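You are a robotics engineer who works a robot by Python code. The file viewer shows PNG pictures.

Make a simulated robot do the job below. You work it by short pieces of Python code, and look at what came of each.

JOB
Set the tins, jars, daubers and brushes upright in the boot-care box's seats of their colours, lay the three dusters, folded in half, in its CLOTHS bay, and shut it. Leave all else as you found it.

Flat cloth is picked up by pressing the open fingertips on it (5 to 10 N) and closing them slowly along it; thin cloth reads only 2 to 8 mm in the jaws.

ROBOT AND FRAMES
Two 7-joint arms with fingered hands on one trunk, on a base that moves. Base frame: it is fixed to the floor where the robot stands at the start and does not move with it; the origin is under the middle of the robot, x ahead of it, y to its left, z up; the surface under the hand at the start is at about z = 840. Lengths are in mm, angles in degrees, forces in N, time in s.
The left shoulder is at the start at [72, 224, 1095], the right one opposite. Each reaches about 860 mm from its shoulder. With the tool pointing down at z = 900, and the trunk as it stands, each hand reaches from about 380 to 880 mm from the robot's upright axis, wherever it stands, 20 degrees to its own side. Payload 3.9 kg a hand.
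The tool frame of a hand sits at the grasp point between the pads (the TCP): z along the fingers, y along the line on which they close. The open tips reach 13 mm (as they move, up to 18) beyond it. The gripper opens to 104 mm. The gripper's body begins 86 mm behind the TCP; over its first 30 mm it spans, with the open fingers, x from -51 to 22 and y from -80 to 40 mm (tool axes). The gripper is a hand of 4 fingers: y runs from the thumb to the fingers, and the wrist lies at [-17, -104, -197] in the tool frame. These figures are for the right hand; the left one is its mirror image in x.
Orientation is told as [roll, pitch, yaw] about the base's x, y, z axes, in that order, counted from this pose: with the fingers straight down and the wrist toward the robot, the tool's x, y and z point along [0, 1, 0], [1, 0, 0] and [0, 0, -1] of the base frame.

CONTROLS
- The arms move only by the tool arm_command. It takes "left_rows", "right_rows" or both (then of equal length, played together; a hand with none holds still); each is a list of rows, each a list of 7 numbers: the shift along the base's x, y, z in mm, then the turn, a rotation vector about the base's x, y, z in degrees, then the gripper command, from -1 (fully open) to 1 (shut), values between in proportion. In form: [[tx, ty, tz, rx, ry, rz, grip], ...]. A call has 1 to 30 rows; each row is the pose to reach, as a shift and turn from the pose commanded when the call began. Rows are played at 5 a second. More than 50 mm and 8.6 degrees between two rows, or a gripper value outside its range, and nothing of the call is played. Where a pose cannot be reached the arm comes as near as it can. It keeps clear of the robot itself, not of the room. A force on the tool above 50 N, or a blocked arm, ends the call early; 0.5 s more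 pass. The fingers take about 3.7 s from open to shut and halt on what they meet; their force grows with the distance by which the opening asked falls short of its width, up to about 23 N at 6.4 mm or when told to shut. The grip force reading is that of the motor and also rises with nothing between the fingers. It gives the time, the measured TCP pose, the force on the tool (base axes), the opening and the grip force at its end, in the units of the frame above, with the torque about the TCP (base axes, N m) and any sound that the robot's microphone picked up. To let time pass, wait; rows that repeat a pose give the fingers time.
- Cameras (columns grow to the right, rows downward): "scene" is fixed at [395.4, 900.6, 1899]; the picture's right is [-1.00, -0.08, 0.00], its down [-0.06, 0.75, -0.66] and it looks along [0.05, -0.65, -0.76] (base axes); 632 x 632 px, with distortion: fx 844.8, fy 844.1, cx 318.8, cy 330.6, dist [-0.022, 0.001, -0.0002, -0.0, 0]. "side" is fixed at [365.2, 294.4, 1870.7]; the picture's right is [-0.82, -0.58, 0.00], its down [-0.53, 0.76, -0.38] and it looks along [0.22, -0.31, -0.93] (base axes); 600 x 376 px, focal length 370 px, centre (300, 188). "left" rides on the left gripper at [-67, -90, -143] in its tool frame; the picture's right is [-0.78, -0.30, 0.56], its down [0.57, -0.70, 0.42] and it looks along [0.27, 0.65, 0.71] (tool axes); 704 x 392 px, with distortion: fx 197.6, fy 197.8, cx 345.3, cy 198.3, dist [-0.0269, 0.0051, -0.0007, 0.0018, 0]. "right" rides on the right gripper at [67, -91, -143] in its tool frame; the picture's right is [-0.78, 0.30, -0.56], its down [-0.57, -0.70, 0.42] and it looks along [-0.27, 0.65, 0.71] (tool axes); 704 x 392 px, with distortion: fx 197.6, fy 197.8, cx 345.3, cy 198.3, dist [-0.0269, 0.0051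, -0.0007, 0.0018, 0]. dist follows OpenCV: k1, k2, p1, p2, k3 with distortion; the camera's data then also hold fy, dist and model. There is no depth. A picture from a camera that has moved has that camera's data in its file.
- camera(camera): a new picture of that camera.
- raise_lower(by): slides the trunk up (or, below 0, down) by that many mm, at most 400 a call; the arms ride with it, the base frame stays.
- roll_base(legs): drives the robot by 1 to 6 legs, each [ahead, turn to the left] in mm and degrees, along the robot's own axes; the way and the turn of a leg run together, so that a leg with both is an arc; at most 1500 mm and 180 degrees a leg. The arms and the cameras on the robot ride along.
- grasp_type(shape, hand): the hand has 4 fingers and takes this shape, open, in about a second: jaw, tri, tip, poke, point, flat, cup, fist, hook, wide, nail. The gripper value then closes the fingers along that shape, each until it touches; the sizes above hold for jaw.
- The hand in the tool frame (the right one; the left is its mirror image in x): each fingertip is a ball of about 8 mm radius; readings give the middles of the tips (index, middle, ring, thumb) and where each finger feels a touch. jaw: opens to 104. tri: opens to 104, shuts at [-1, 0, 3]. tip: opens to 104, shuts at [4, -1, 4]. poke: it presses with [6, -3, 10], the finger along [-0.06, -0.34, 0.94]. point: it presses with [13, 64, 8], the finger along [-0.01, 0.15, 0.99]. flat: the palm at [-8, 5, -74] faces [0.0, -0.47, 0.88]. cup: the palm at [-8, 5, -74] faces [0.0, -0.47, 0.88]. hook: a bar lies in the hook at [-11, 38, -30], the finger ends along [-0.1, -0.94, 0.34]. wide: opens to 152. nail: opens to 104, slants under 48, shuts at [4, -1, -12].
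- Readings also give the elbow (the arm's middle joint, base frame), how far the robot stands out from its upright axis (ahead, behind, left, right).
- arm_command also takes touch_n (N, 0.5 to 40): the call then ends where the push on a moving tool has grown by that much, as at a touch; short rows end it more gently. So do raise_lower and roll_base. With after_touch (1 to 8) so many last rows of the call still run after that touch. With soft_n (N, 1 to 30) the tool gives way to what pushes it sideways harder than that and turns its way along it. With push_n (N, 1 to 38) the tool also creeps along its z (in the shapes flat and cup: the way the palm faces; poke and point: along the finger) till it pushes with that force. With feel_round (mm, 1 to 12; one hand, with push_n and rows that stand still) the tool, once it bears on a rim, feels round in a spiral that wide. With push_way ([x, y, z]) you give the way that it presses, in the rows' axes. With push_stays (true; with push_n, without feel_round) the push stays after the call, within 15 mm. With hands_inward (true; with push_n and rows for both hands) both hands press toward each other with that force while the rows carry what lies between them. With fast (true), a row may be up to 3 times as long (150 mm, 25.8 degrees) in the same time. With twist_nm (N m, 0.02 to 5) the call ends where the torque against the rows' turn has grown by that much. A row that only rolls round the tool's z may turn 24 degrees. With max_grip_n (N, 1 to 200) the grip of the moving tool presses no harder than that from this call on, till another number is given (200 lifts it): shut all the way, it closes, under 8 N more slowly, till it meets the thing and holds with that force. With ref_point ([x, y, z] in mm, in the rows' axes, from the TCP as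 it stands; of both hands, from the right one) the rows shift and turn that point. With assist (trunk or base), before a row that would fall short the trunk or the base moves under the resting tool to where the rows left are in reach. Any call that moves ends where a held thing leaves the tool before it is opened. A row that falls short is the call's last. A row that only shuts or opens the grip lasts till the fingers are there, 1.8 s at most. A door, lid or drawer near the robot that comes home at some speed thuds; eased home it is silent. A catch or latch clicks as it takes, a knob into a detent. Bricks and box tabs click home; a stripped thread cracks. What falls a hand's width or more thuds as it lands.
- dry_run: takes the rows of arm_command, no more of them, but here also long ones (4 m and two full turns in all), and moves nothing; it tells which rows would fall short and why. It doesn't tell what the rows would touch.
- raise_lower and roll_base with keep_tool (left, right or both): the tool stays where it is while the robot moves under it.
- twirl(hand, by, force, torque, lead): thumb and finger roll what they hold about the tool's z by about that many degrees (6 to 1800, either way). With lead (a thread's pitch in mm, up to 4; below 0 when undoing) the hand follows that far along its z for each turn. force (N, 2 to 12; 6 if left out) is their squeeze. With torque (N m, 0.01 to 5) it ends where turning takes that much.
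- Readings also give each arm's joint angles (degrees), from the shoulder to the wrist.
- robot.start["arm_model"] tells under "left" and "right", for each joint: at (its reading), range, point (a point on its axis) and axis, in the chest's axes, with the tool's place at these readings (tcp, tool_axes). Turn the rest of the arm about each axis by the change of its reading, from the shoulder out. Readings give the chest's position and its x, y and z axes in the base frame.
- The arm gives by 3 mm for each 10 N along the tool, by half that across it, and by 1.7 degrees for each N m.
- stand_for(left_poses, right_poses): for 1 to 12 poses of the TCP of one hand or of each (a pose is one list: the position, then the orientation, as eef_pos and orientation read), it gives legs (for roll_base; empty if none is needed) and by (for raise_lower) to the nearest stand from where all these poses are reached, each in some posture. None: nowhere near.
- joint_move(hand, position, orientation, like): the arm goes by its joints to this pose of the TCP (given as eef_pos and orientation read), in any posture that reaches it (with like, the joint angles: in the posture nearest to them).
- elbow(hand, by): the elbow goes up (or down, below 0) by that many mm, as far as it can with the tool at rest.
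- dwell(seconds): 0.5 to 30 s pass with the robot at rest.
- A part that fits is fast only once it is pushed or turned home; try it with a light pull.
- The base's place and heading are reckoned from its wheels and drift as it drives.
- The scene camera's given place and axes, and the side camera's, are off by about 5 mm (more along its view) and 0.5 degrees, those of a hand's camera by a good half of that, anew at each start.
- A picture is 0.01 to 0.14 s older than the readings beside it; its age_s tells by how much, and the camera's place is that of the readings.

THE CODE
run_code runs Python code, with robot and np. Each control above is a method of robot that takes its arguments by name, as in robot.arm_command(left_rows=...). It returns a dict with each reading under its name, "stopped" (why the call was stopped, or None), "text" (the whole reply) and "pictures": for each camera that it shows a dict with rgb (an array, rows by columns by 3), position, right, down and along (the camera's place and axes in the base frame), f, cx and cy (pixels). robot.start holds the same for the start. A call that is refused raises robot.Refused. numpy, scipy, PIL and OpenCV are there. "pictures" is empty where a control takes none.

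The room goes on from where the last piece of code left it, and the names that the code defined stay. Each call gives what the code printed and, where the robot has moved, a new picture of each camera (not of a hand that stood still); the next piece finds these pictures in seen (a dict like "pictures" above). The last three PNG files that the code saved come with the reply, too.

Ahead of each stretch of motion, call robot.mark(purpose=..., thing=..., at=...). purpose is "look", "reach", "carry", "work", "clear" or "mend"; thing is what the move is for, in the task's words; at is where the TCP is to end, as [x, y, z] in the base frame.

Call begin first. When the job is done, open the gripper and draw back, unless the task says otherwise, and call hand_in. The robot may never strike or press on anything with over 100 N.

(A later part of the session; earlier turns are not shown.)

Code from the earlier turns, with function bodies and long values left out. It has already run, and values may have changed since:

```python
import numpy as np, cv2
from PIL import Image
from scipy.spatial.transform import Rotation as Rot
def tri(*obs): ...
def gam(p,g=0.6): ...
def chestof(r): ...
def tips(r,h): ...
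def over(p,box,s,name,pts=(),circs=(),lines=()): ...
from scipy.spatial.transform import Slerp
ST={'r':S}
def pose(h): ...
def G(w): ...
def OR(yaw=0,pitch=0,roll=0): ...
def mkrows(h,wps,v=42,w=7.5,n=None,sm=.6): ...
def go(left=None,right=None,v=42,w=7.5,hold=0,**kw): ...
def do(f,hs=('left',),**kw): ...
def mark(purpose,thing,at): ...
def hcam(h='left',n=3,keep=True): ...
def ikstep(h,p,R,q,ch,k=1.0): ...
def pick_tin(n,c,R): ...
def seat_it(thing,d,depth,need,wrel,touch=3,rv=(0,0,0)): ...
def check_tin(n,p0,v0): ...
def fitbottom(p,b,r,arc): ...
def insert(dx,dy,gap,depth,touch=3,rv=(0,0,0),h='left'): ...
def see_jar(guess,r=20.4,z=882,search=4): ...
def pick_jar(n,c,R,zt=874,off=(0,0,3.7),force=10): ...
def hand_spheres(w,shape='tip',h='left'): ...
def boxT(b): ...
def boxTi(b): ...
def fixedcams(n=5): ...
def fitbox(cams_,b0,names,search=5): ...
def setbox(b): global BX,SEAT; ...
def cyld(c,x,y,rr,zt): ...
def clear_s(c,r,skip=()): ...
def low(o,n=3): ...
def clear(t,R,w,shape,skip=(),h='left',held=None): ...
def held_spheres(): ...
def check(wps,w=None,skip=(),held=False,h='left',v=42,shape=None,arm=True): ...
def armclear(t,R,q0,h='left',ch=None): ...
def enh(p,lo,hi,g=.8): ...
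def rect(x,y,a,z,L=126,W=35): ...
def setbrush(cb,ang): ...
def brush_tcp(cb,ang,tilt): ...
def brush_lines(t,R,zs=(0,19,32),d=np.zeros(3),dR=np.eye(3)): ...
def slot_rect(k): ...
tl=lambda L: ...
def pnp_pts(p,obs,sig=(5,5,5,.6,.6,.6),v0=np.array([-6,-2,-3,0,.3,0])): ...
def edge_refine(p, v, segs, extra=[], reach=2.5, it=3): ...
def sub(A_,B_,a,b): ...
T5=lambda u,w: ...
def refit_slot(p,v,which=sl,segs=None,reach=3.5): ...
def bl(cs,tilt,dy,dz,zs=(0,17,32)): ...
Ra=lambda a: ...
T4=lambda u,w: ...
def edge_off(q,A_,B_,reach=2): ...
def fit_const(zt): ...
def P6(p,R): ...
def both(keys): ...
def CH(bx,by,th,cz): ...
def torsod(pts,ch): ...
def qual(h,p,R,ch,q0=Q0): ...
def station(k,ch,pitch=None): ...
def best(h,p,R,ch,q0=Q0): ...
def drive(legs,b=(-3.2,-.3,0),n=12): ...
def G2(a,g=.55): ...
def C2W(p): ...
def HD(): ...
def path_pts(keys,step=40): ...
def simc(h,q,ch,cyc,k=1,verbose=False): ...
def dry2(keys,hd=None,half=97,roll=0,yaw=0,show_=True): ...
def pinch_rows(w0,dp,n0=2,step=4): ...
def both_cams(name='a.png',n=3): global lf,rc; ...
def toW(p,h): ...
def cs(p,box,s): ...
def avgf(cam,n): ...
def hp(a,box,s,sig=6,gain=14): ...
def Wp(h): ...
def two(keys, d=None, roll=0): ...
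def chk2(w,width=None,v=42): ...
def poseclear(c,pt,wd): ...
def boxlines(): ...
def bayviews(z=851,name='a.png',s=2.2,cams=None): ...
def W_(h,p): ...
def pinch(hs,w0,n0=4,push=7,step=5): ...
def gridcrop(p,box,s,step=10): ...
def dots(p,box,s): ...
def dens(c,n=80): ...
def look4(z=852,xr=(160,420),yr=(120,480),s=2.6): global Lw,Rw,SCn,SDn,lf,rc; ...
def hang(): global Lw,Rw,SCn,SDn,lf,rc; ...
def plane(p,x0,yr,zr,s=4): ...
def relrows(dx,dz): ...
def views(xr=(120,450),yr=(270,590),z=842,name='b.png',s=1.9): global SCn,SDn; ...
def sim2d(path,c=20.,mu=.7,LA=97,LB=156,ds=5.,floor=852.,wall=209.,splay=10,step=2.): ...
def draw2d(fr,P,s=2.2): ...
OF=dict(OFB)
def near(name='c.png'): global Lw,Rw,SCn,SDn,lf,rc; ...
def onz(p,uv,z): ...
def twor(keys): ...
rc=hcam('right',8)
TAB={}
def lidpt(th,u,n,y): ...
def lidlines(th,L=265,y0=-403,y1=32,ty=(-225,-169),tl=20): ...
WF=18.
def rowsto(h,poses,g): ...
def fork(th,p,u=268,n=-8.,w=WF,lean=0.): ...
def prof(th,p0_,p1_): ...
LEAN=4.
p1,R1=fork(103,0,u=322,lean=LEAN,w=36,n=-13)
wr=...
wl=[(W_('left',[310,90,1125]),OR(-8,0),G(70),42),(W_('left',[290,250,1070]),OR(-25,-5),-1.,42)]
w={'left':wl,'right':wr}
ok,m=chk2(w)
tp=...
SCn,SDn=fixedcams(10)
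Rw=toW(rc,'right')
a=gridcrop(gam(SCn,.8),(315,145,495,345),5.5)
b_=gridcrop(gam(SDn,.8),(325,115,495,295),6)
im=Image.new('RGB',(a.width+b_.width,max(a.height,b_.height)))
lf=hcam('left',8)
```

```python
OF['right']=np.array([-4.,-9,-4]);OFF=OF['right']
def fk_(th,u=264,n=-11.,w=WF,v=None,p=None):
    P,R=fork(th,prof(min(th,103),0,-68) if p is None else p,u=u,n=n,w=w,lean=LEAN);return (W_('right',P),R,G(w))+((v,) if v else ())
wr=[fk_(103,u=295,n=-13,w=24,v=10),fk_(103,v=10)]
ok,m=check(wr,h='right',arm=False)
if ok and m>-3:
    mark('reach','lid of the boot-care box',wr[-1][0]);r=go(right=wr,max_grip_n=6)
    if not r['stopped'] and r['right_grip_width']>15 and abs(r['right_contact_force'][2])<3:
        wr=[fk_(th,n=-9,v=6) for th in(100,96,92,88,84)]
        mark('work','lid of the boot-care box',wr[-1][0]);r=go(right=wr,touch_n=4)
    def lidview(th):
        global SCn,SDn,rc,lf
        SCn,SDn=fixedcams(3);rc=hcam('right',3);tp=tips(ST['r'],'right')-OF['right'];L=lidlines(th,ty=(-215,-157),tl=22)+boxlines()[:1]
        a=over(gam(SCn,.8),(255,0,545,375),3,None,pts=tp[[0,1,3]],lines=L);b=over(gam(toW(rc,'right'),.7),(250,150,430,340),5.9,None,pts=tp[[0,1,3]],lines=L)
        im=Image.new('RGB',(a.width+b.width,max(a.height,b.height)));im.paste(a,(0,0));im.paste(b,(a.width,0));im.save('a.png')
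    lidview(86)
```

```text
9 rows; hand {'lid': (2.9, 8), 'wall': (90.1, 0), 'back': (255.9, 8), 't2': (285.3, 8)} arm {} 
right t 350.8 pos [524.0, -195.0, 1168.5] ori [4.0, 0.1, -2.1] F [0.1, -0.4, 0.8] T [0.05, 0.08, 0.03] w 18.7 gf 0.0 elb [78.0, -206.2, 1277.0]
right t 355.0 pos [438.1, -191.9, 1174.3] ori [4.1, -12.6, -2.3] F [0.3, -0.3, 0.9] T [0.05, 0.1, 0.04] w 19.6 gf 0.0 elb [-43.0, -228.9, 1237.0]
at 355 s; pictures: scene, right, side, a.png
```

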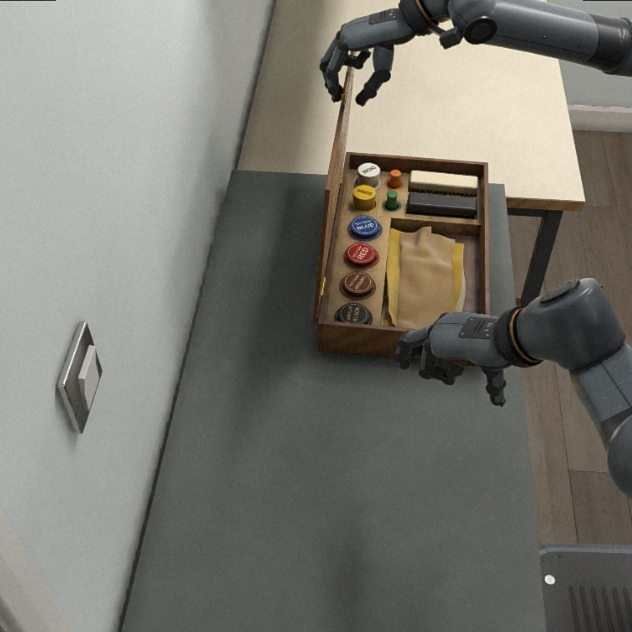

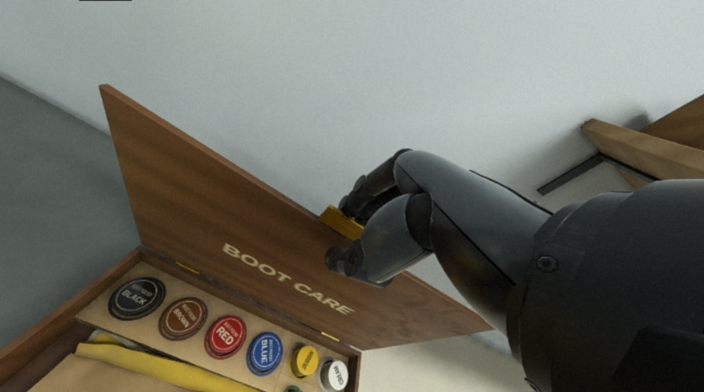

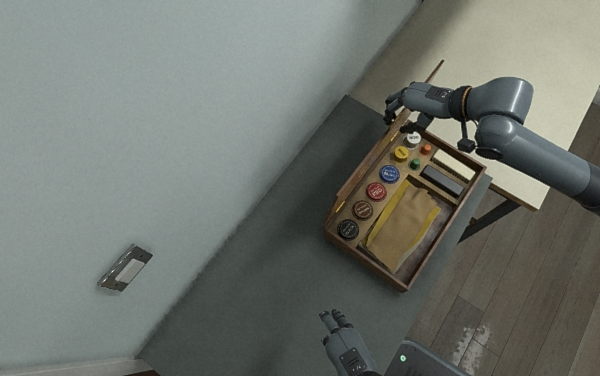

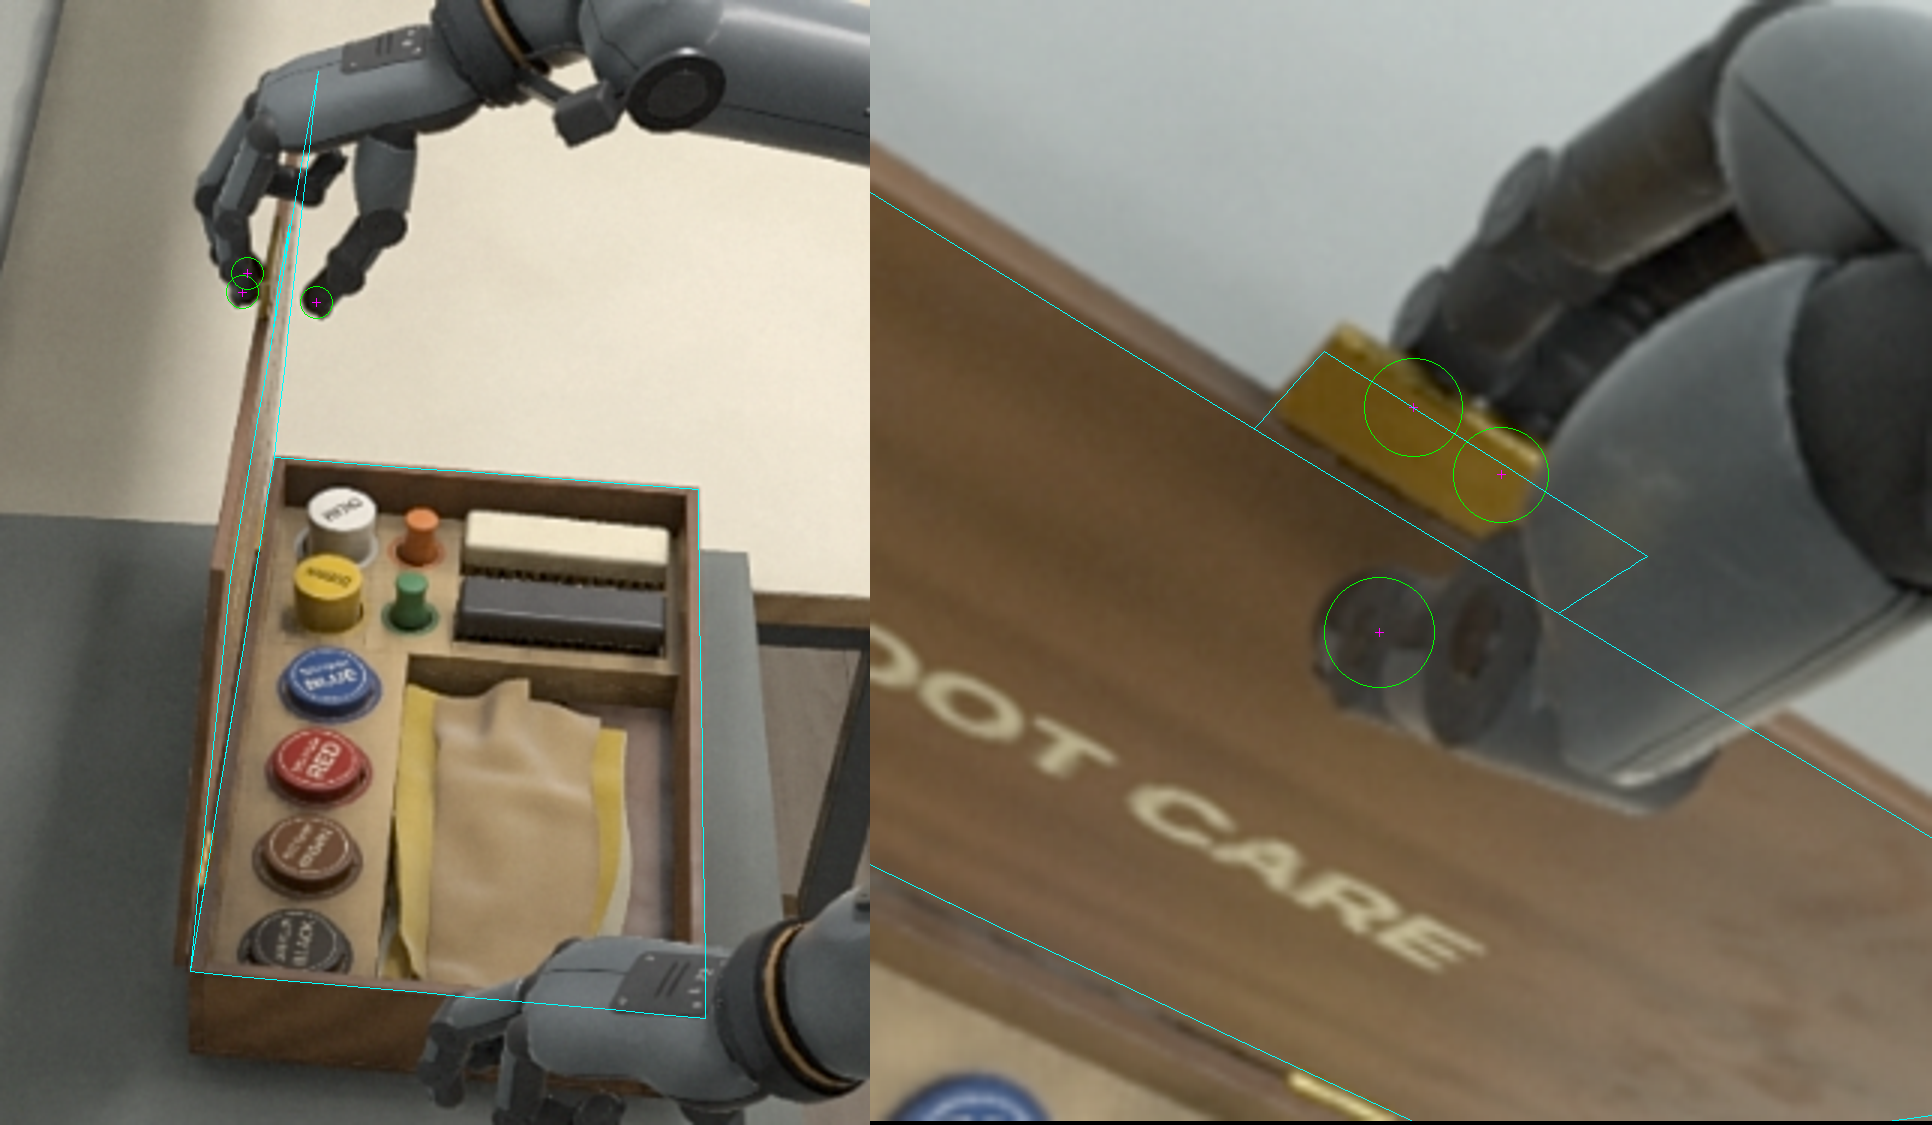

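```python
wr=[fk_(th,n=-9,u=u,v=v) for th,u,v in[(80,264,10),(74,264,16),(68,264,20),(62,264,22),(56,264,22),(50,264,22),(44,264,22),(38,264,22),(32,264,22),(26,265,20),(20,266,18),(14,268,14),(9,270,9)]]
rows=mkrows('right',wr);r=robot.dry_run(right_rows=rows.round(3).tolist());print(len(rows),r['text'].split('\n')[0])
P,R=wr[-1][0]-OFF,wr[-1][1];Sx=hand_spheres(WF,'tri','right');print(low(clear_s(P+Sx[:,:3]@R.T,Sx[:,3],('lid',)),4))
if 'every row' in r['text'] and len(rows)<=30:
    mark('work','lid of the boot-care box',wr[-1][0]);r=go(right=wr)
    lidview(9);lf=hcam('left',3);gridcrop(gam(lf,.7),(380,0,704,220),4).save('b.png')
```

```text
23 every row is in reach
{'front': 25.8, 'table': 95.1, 'tray2': 97.8, 'lb': 149.1}
right t 360.0 pos [195.9, -182.1, 956.4] ori [4.0, -62.0, -2.5] F [0.5, -0.2, -0.9] T [0.01, 0.13, 0.06] w 18.4 gf 0.1 elb [-251.9, -141.0, 1216.0]
    right_touch: [-, -, -, [0.3, -10.3, 0.9]]
at 360 s; pictures: scene, right, side, a.png, b.png
```

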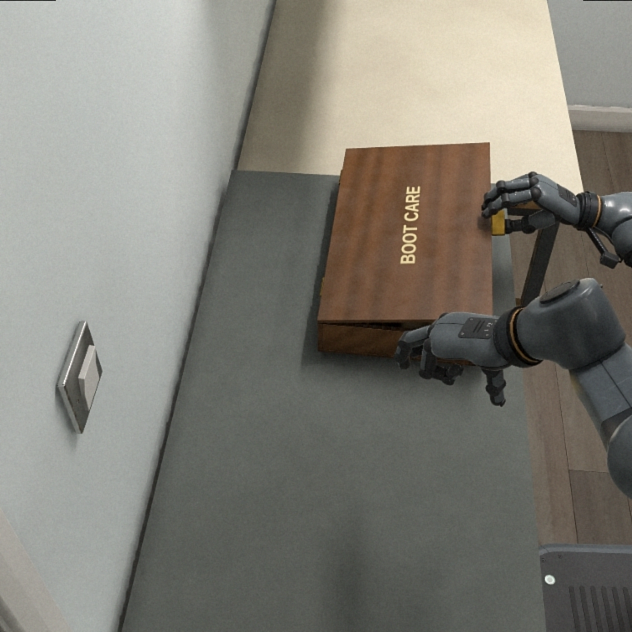

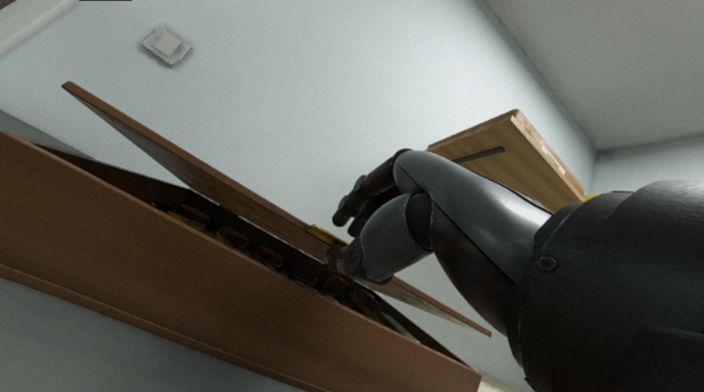

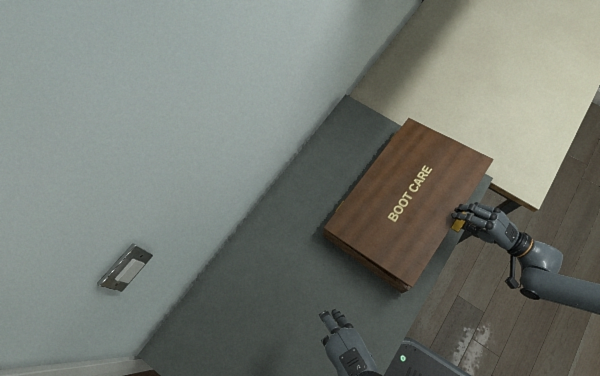

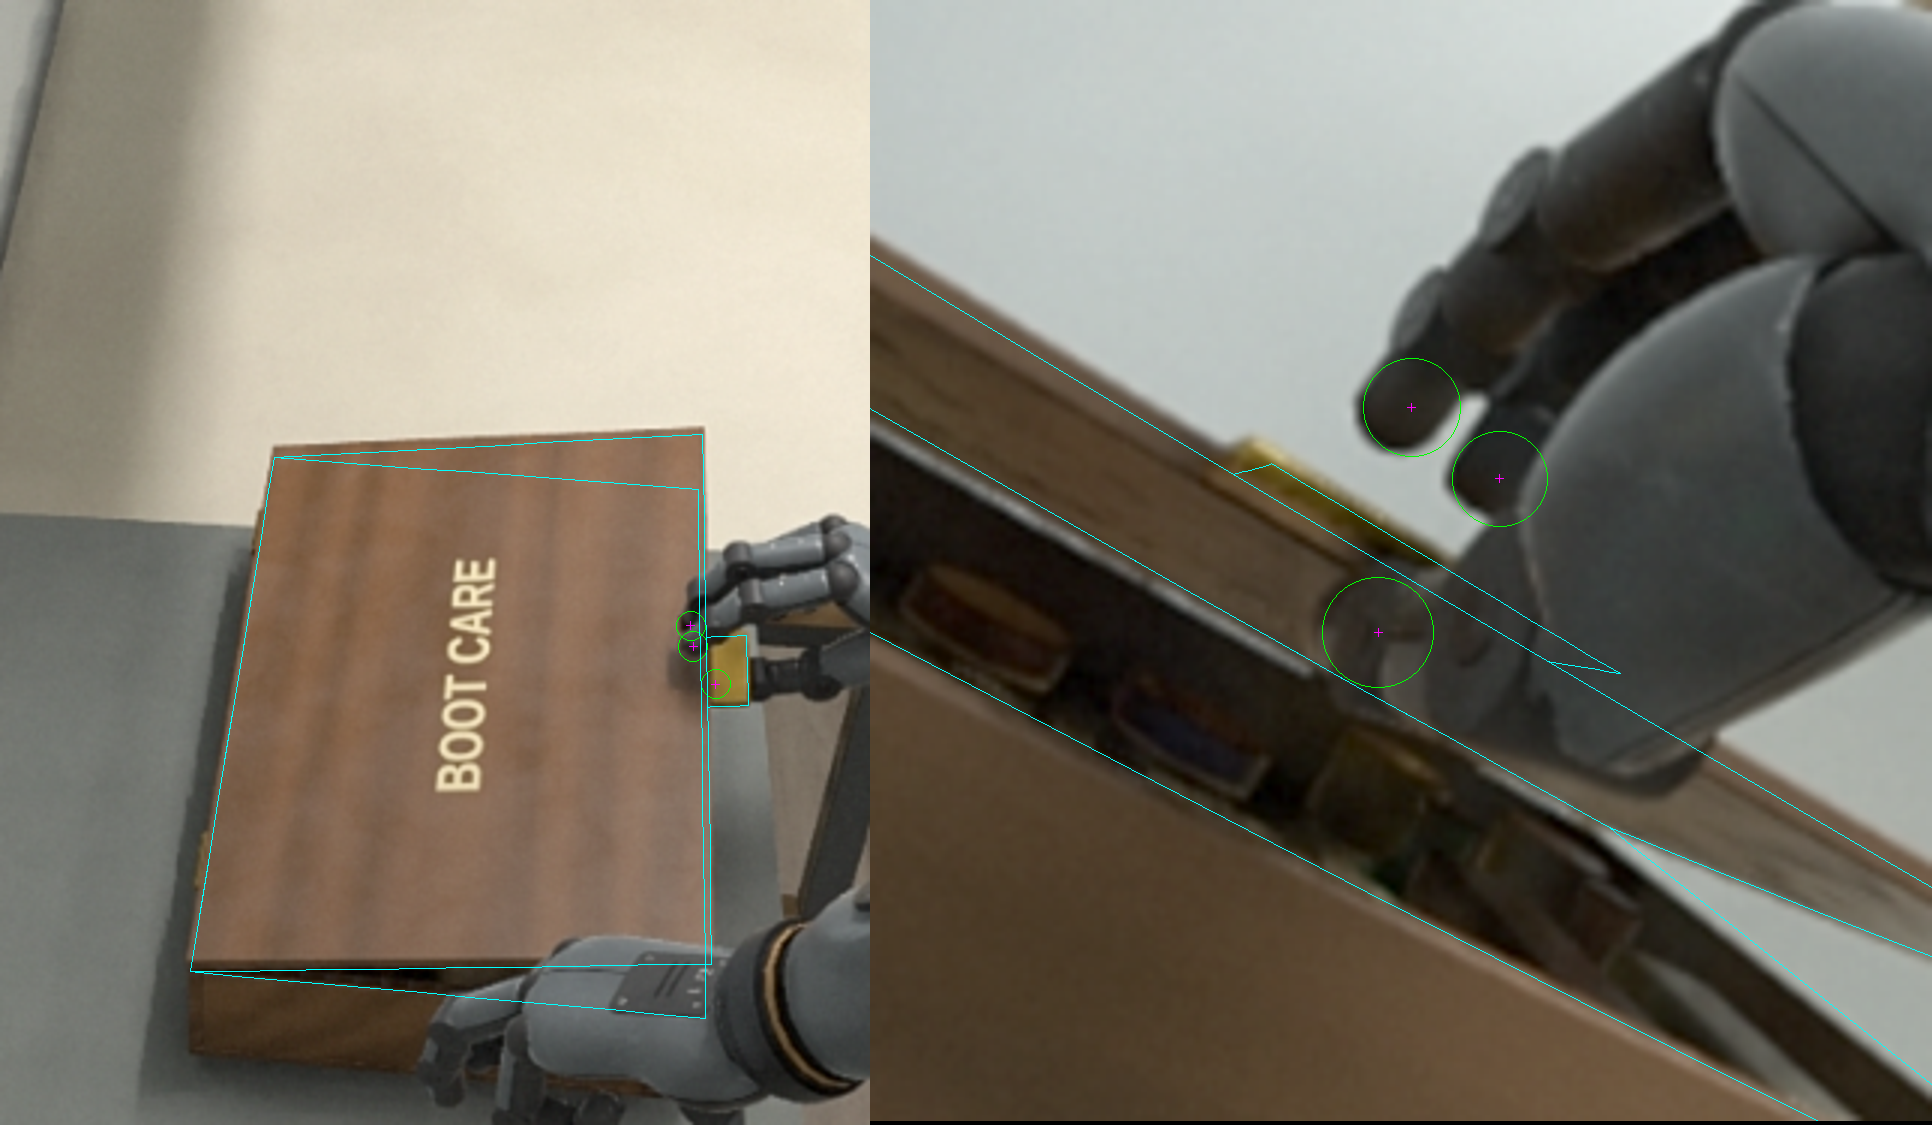

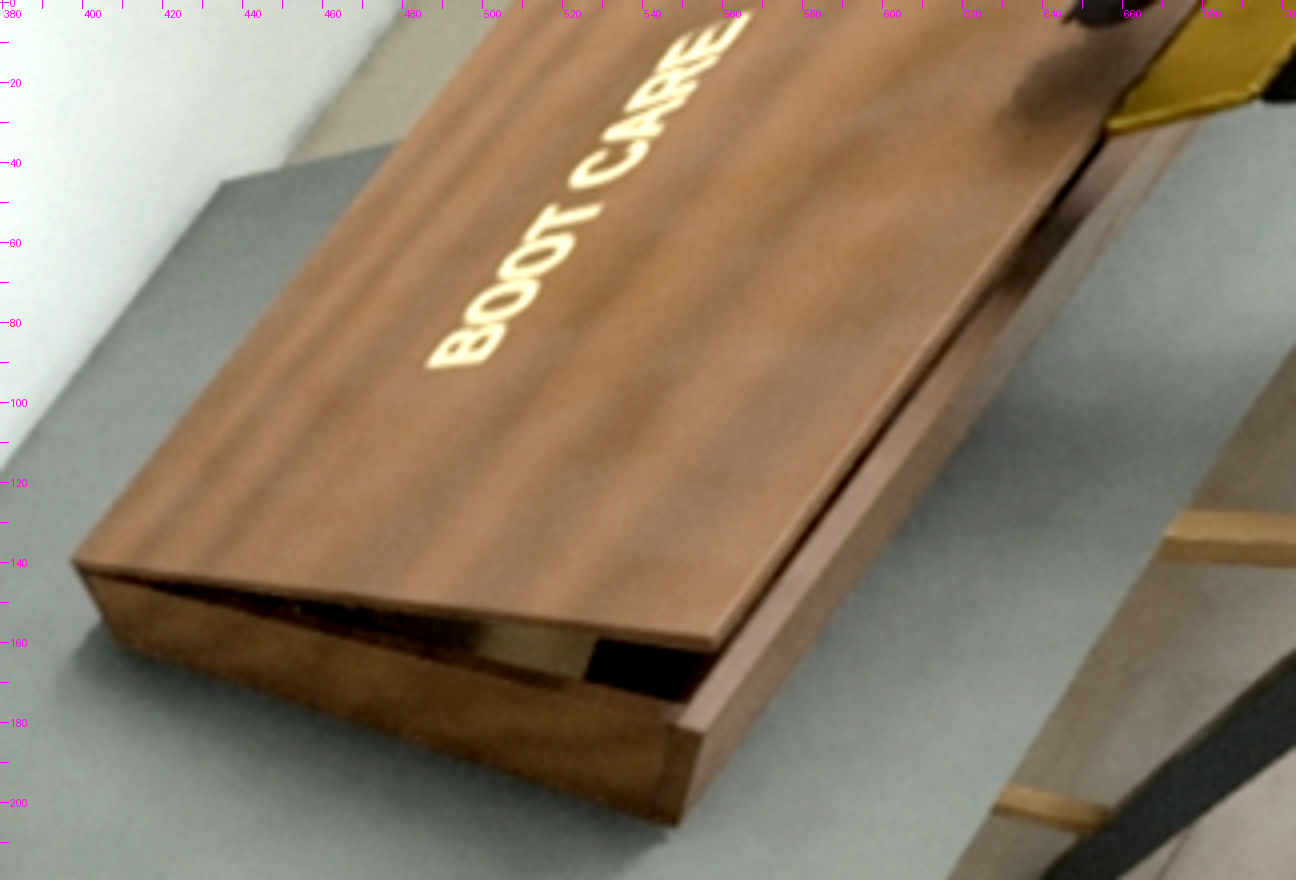

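```python
wr=[fk_(6.5,u=276,n=-9,v=5,p=-63.5),fk_(4,u=279,n=-9,v=5,p=-65),fk_(1.5,u=279,n=-9,v=4,p=-66),fk_(0,u=279,n=-10,v=3,p=-66),fk_(0,u=279,n=-25,v=2.5,p=-66)]
rows=mkrows('right',wr);r=robot.dry_run(right_rows=rows.round(3).tolist());print(len(rows),r['text'].split('\n')[0])
P,R=wr[-1][0]-OFF,wr[-1][1];Sx=hand_spheres(WF,'tri','right');print(low(clear_s(P+Sx[:,:3]@R.T,Sx[:,3],('lid',)),4))
if 'every row' in r['text'] and len(rows)<=30:
    mark('work','lid of the boot-care box',wr[-1][0]);r=go(right=wr,touch_n=6)
    print((tips(r,'right')-OFF).round(1))
    lidview(0);lf=hcam('left',5);gridcrop(gam(lf,.7),(380,0,704,220),4).save('b.png')
```

```text
19 every row is in reach
{'front': -2.2, 'table': 34.7, 'tray2': 67.8, 'lb': 124.3}
STOPPED: stopped in row 19 (right hand): the force on the tool changed by as much as was asked; the commanded pose now lies on the row's line, as far along as the tool got
right t 364.3 pos [183.1, -182.0, 904.7] ori [4.3, -66.6, -2.2] F [0.4, -1.0, 5.0] T [-0.01, 0.07, 0.03] w 19.8 gf 0.0 elb [-210.1, -130.0, 1182.1]
    right_touch: [[8.1, 12.0, 6.5], [-11.0, 12.6, 7.3], -, -]
[[ 197.8 -165.1  923.2]
 [ 197.7 -183.7  923. ]
 [ 136.1 -205.1  922.8]
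 [ 184.  -172.6  891.5]]
at 364 s; pictures: scene, right, side, a.png, b.png
```

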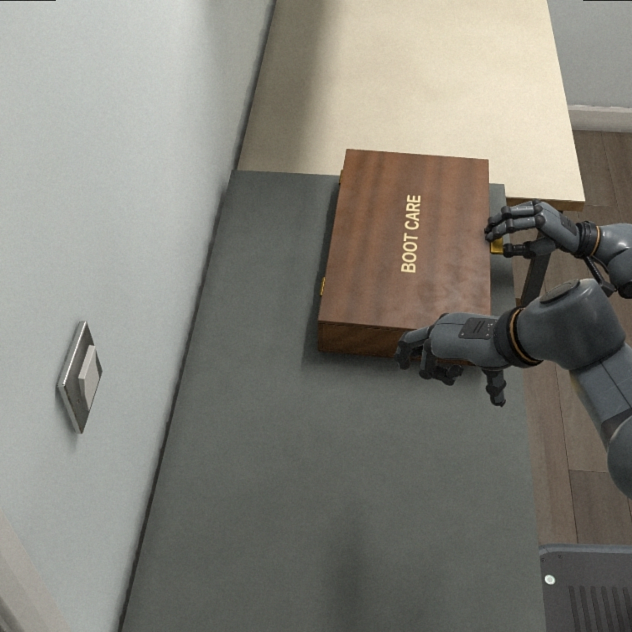

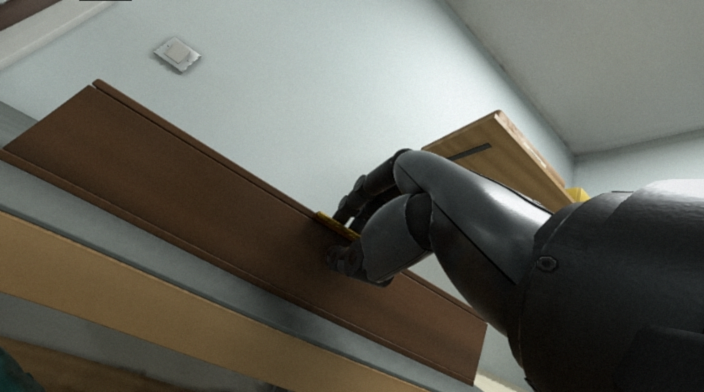

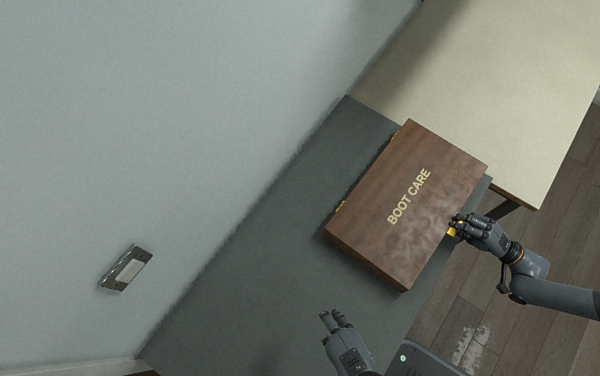

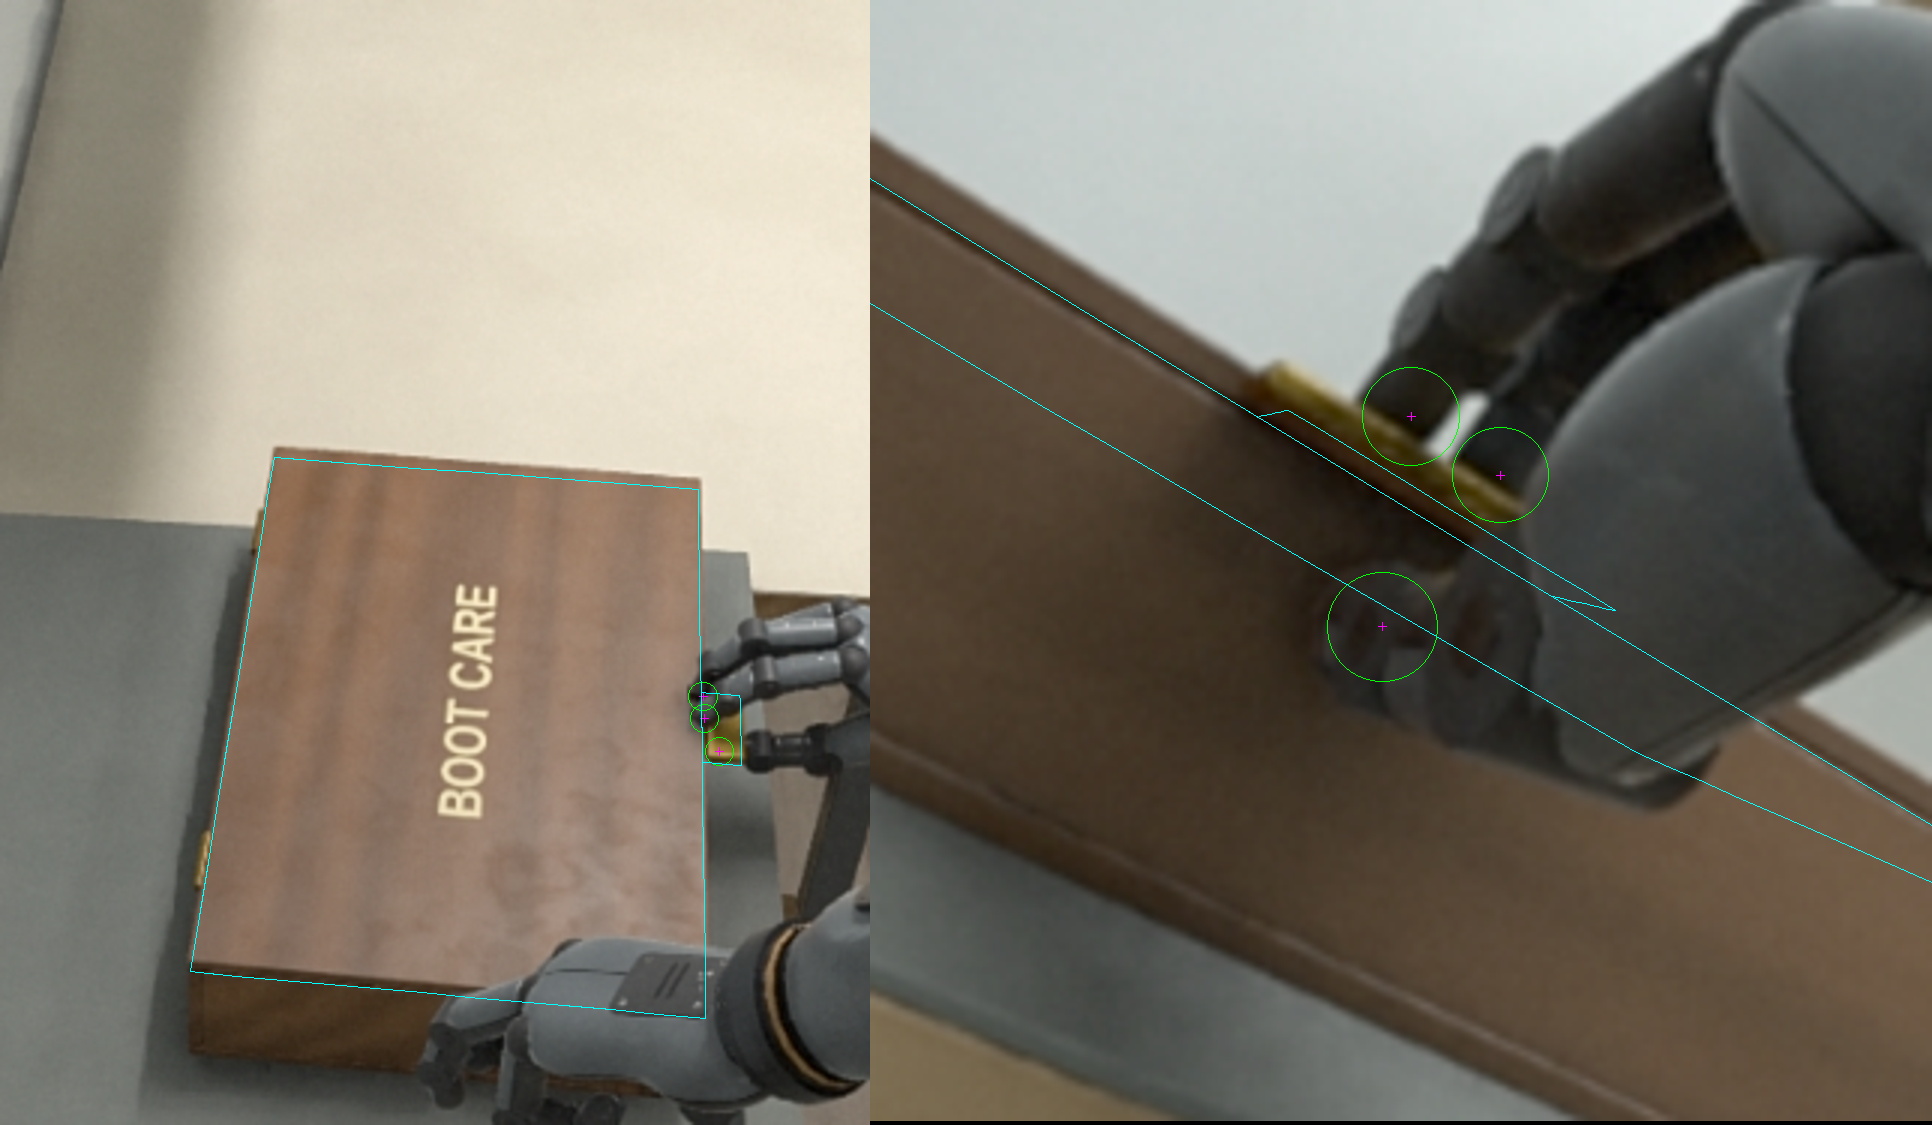

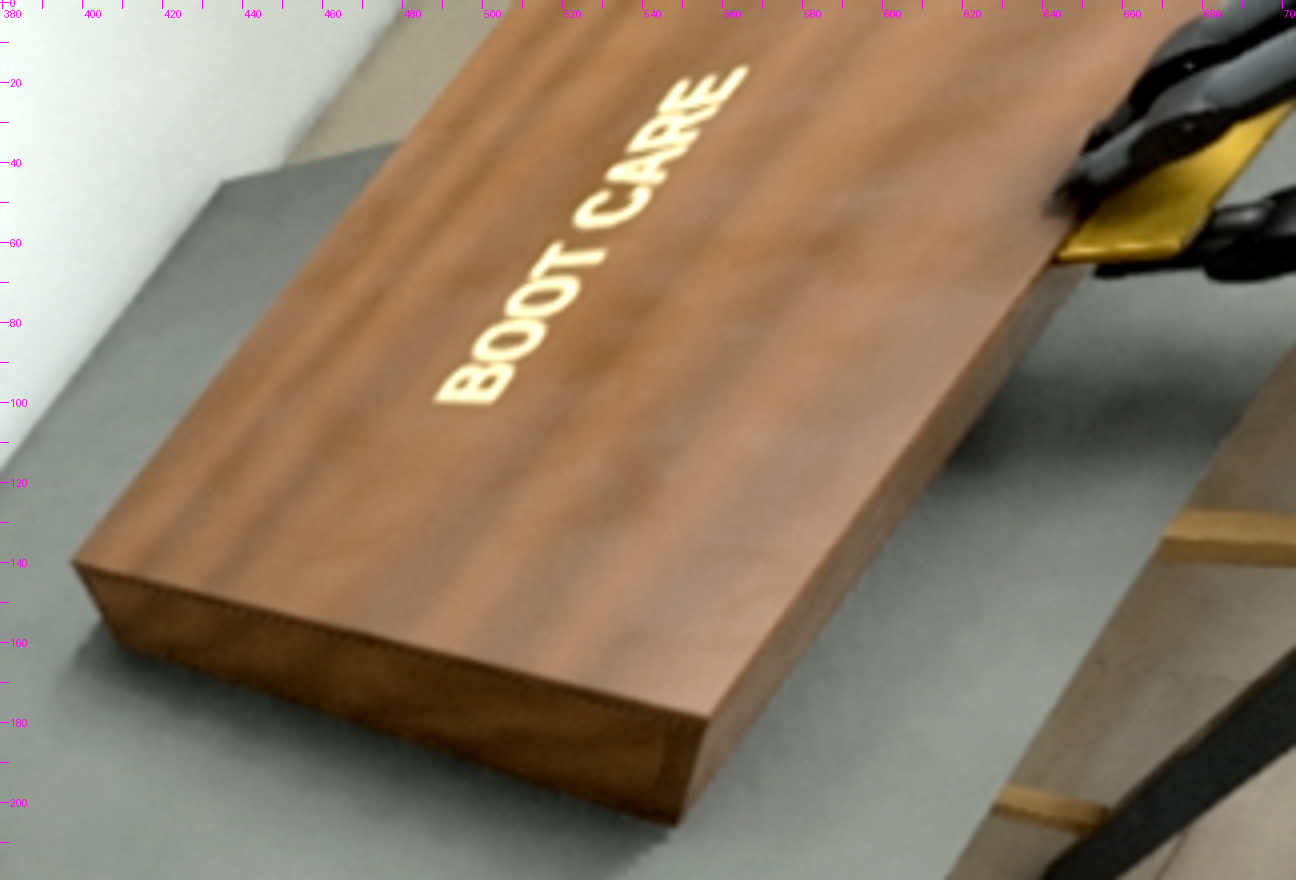

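```python
P,R=pose('right');R2=OR(-2,-55)
wr=[(P+[-5,0,4],R,G(19),4),(P+[-34,0,6],R,G(26),12),(P+[-65,-5,22],R,G(50),14),(P+[-90,-25,75],R2,-1.,14)]
rows=mkrows('right',wr);r=robot.dry_run(right_rows=rows.round(3).tolist());print(len(rows),r['text'].split('\n')[0])
ok,m=check(wr,h='right',arm=False,skip=('lid',))
if ok:
    mark('clear','boot-care box',wr[-1][0]);r=go(right=wr)
    SCn,SDn=fixedcams(6);lf=hcam('left',5);rc=hcam('right',5)
    gridcrop(gam(rc,.7),(60,40,560,392),3).save('a.png');gridcrop(gam(lf,.7),(380,0,704,220),4).save('b.png')
    s0=robot.start['pictures'];Image.fromarray(np.hstack([s0['scene']['rgb'],SCn['rgb']]).astype(np.uint8)).save('c.png')
    print(r['left_grip_width'],r['right_grip_width'],r['text'].split('\n')[-1])
```

```text
13 every row is in reach
13 rows; hand {'front': (4.1, 0), 'table': (40.4, 0), 'tray2': (72.7, 0), 'lb': (126.4, 0)} arm {} 
right t 367.4 pos [93.7, -207.4, 978.3] ori [-0.1, -54.6, -2.1] F [-0.2, -0.3, 0.9] T [0.02, 0.13, 0.04] w 93.4 gf 0.0 elb [-319.9, -132.0, 1287.1]
101.0 93.4 stops so far: 2
at 367 s; pictures: scene, right, side, a.png, b.png, c.png
```

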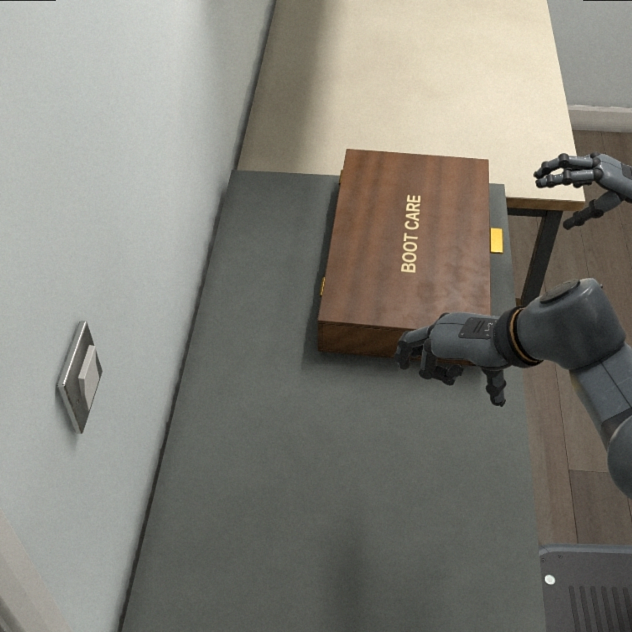

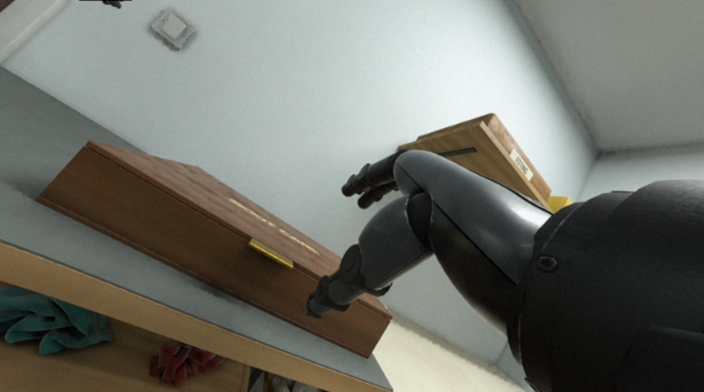

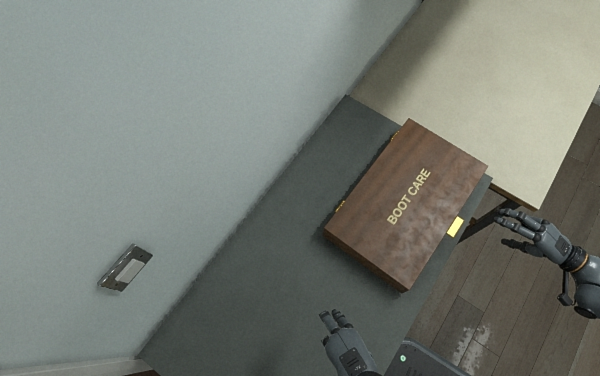

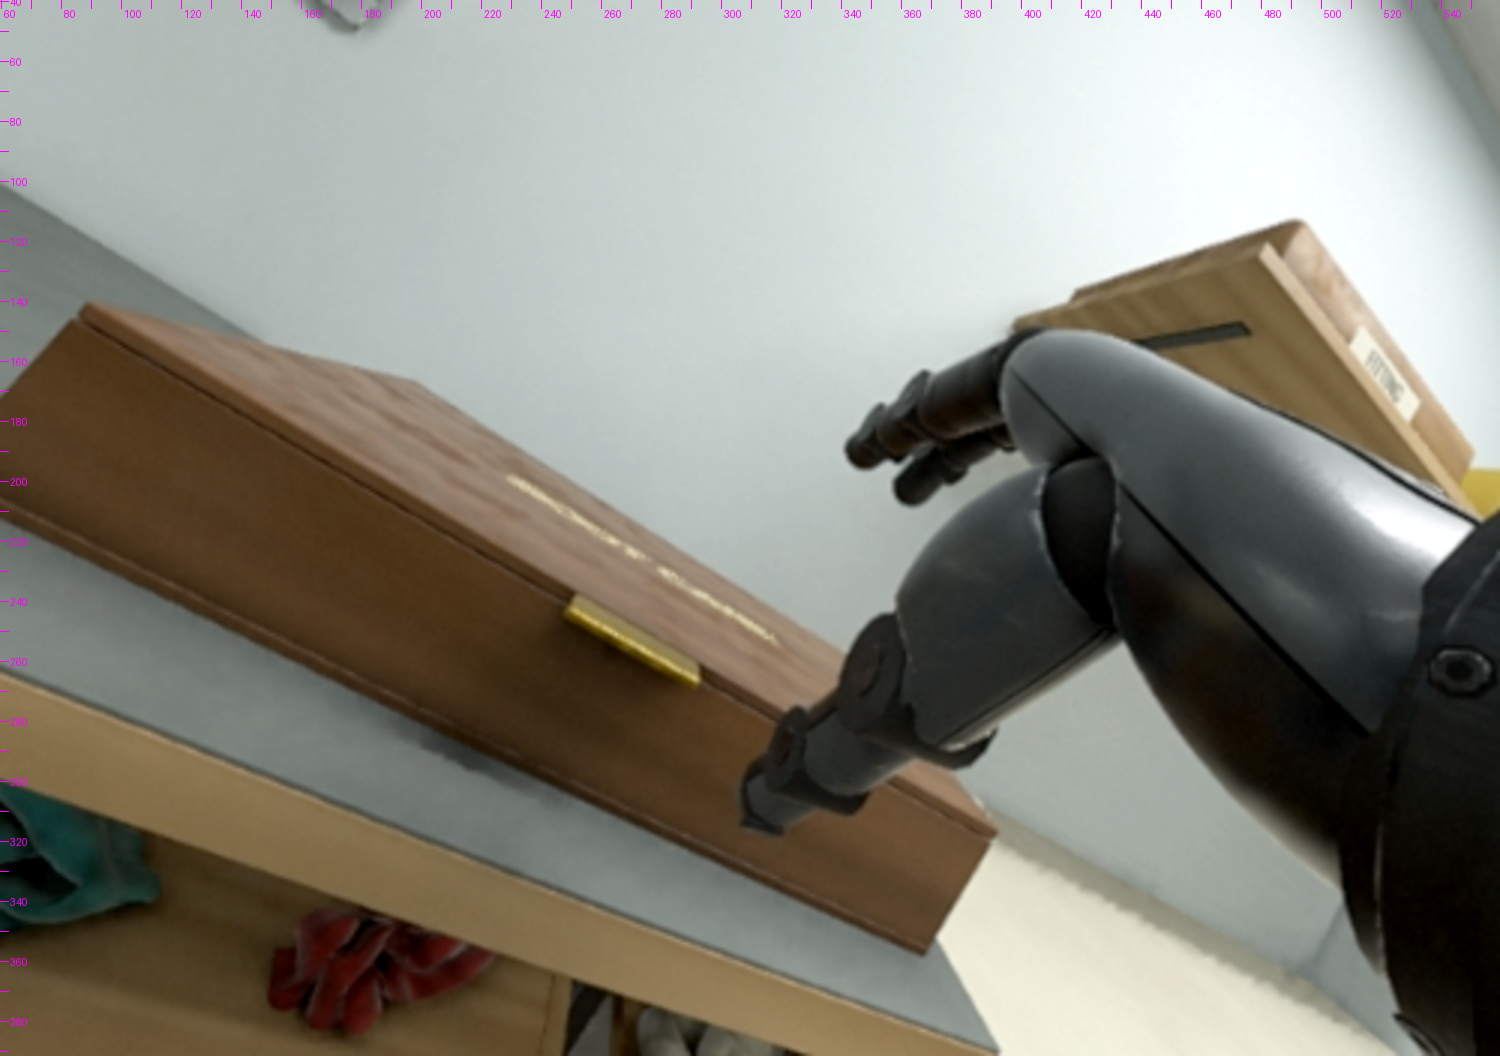

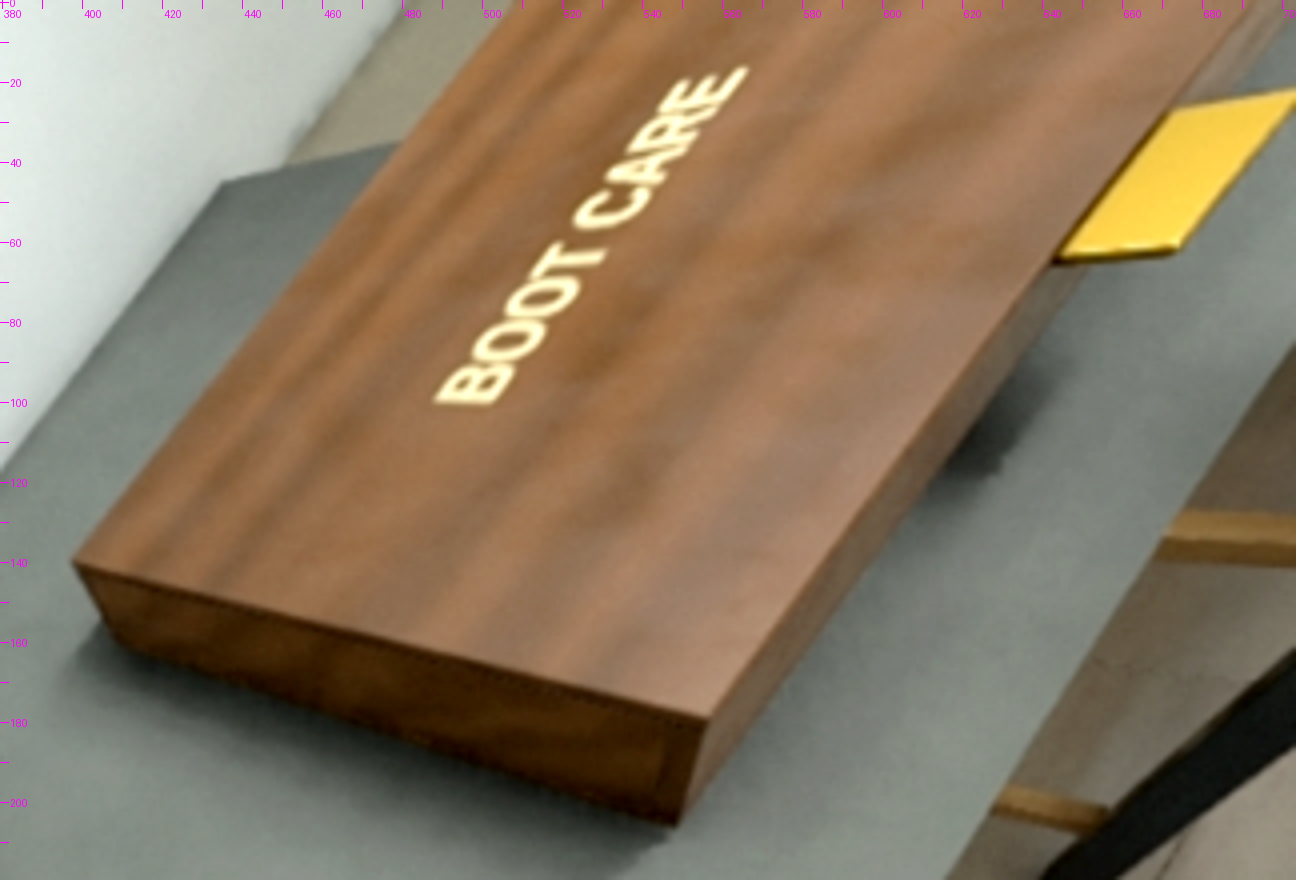

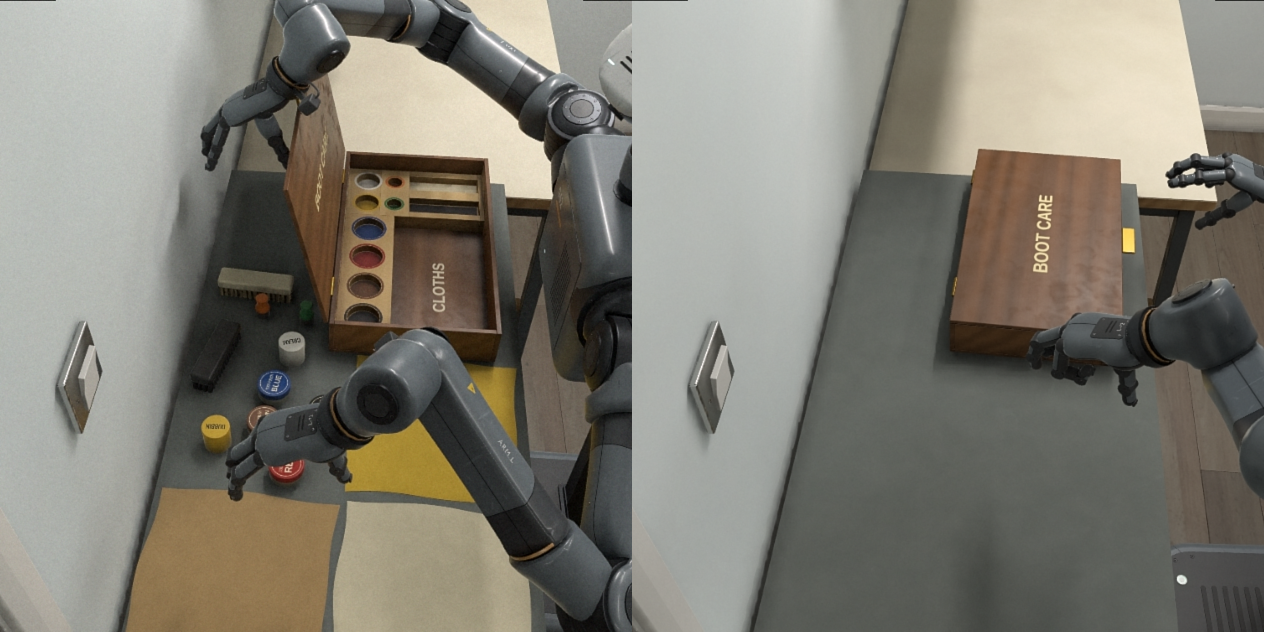

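Request:
hand_in()

```text
Handed in.
```

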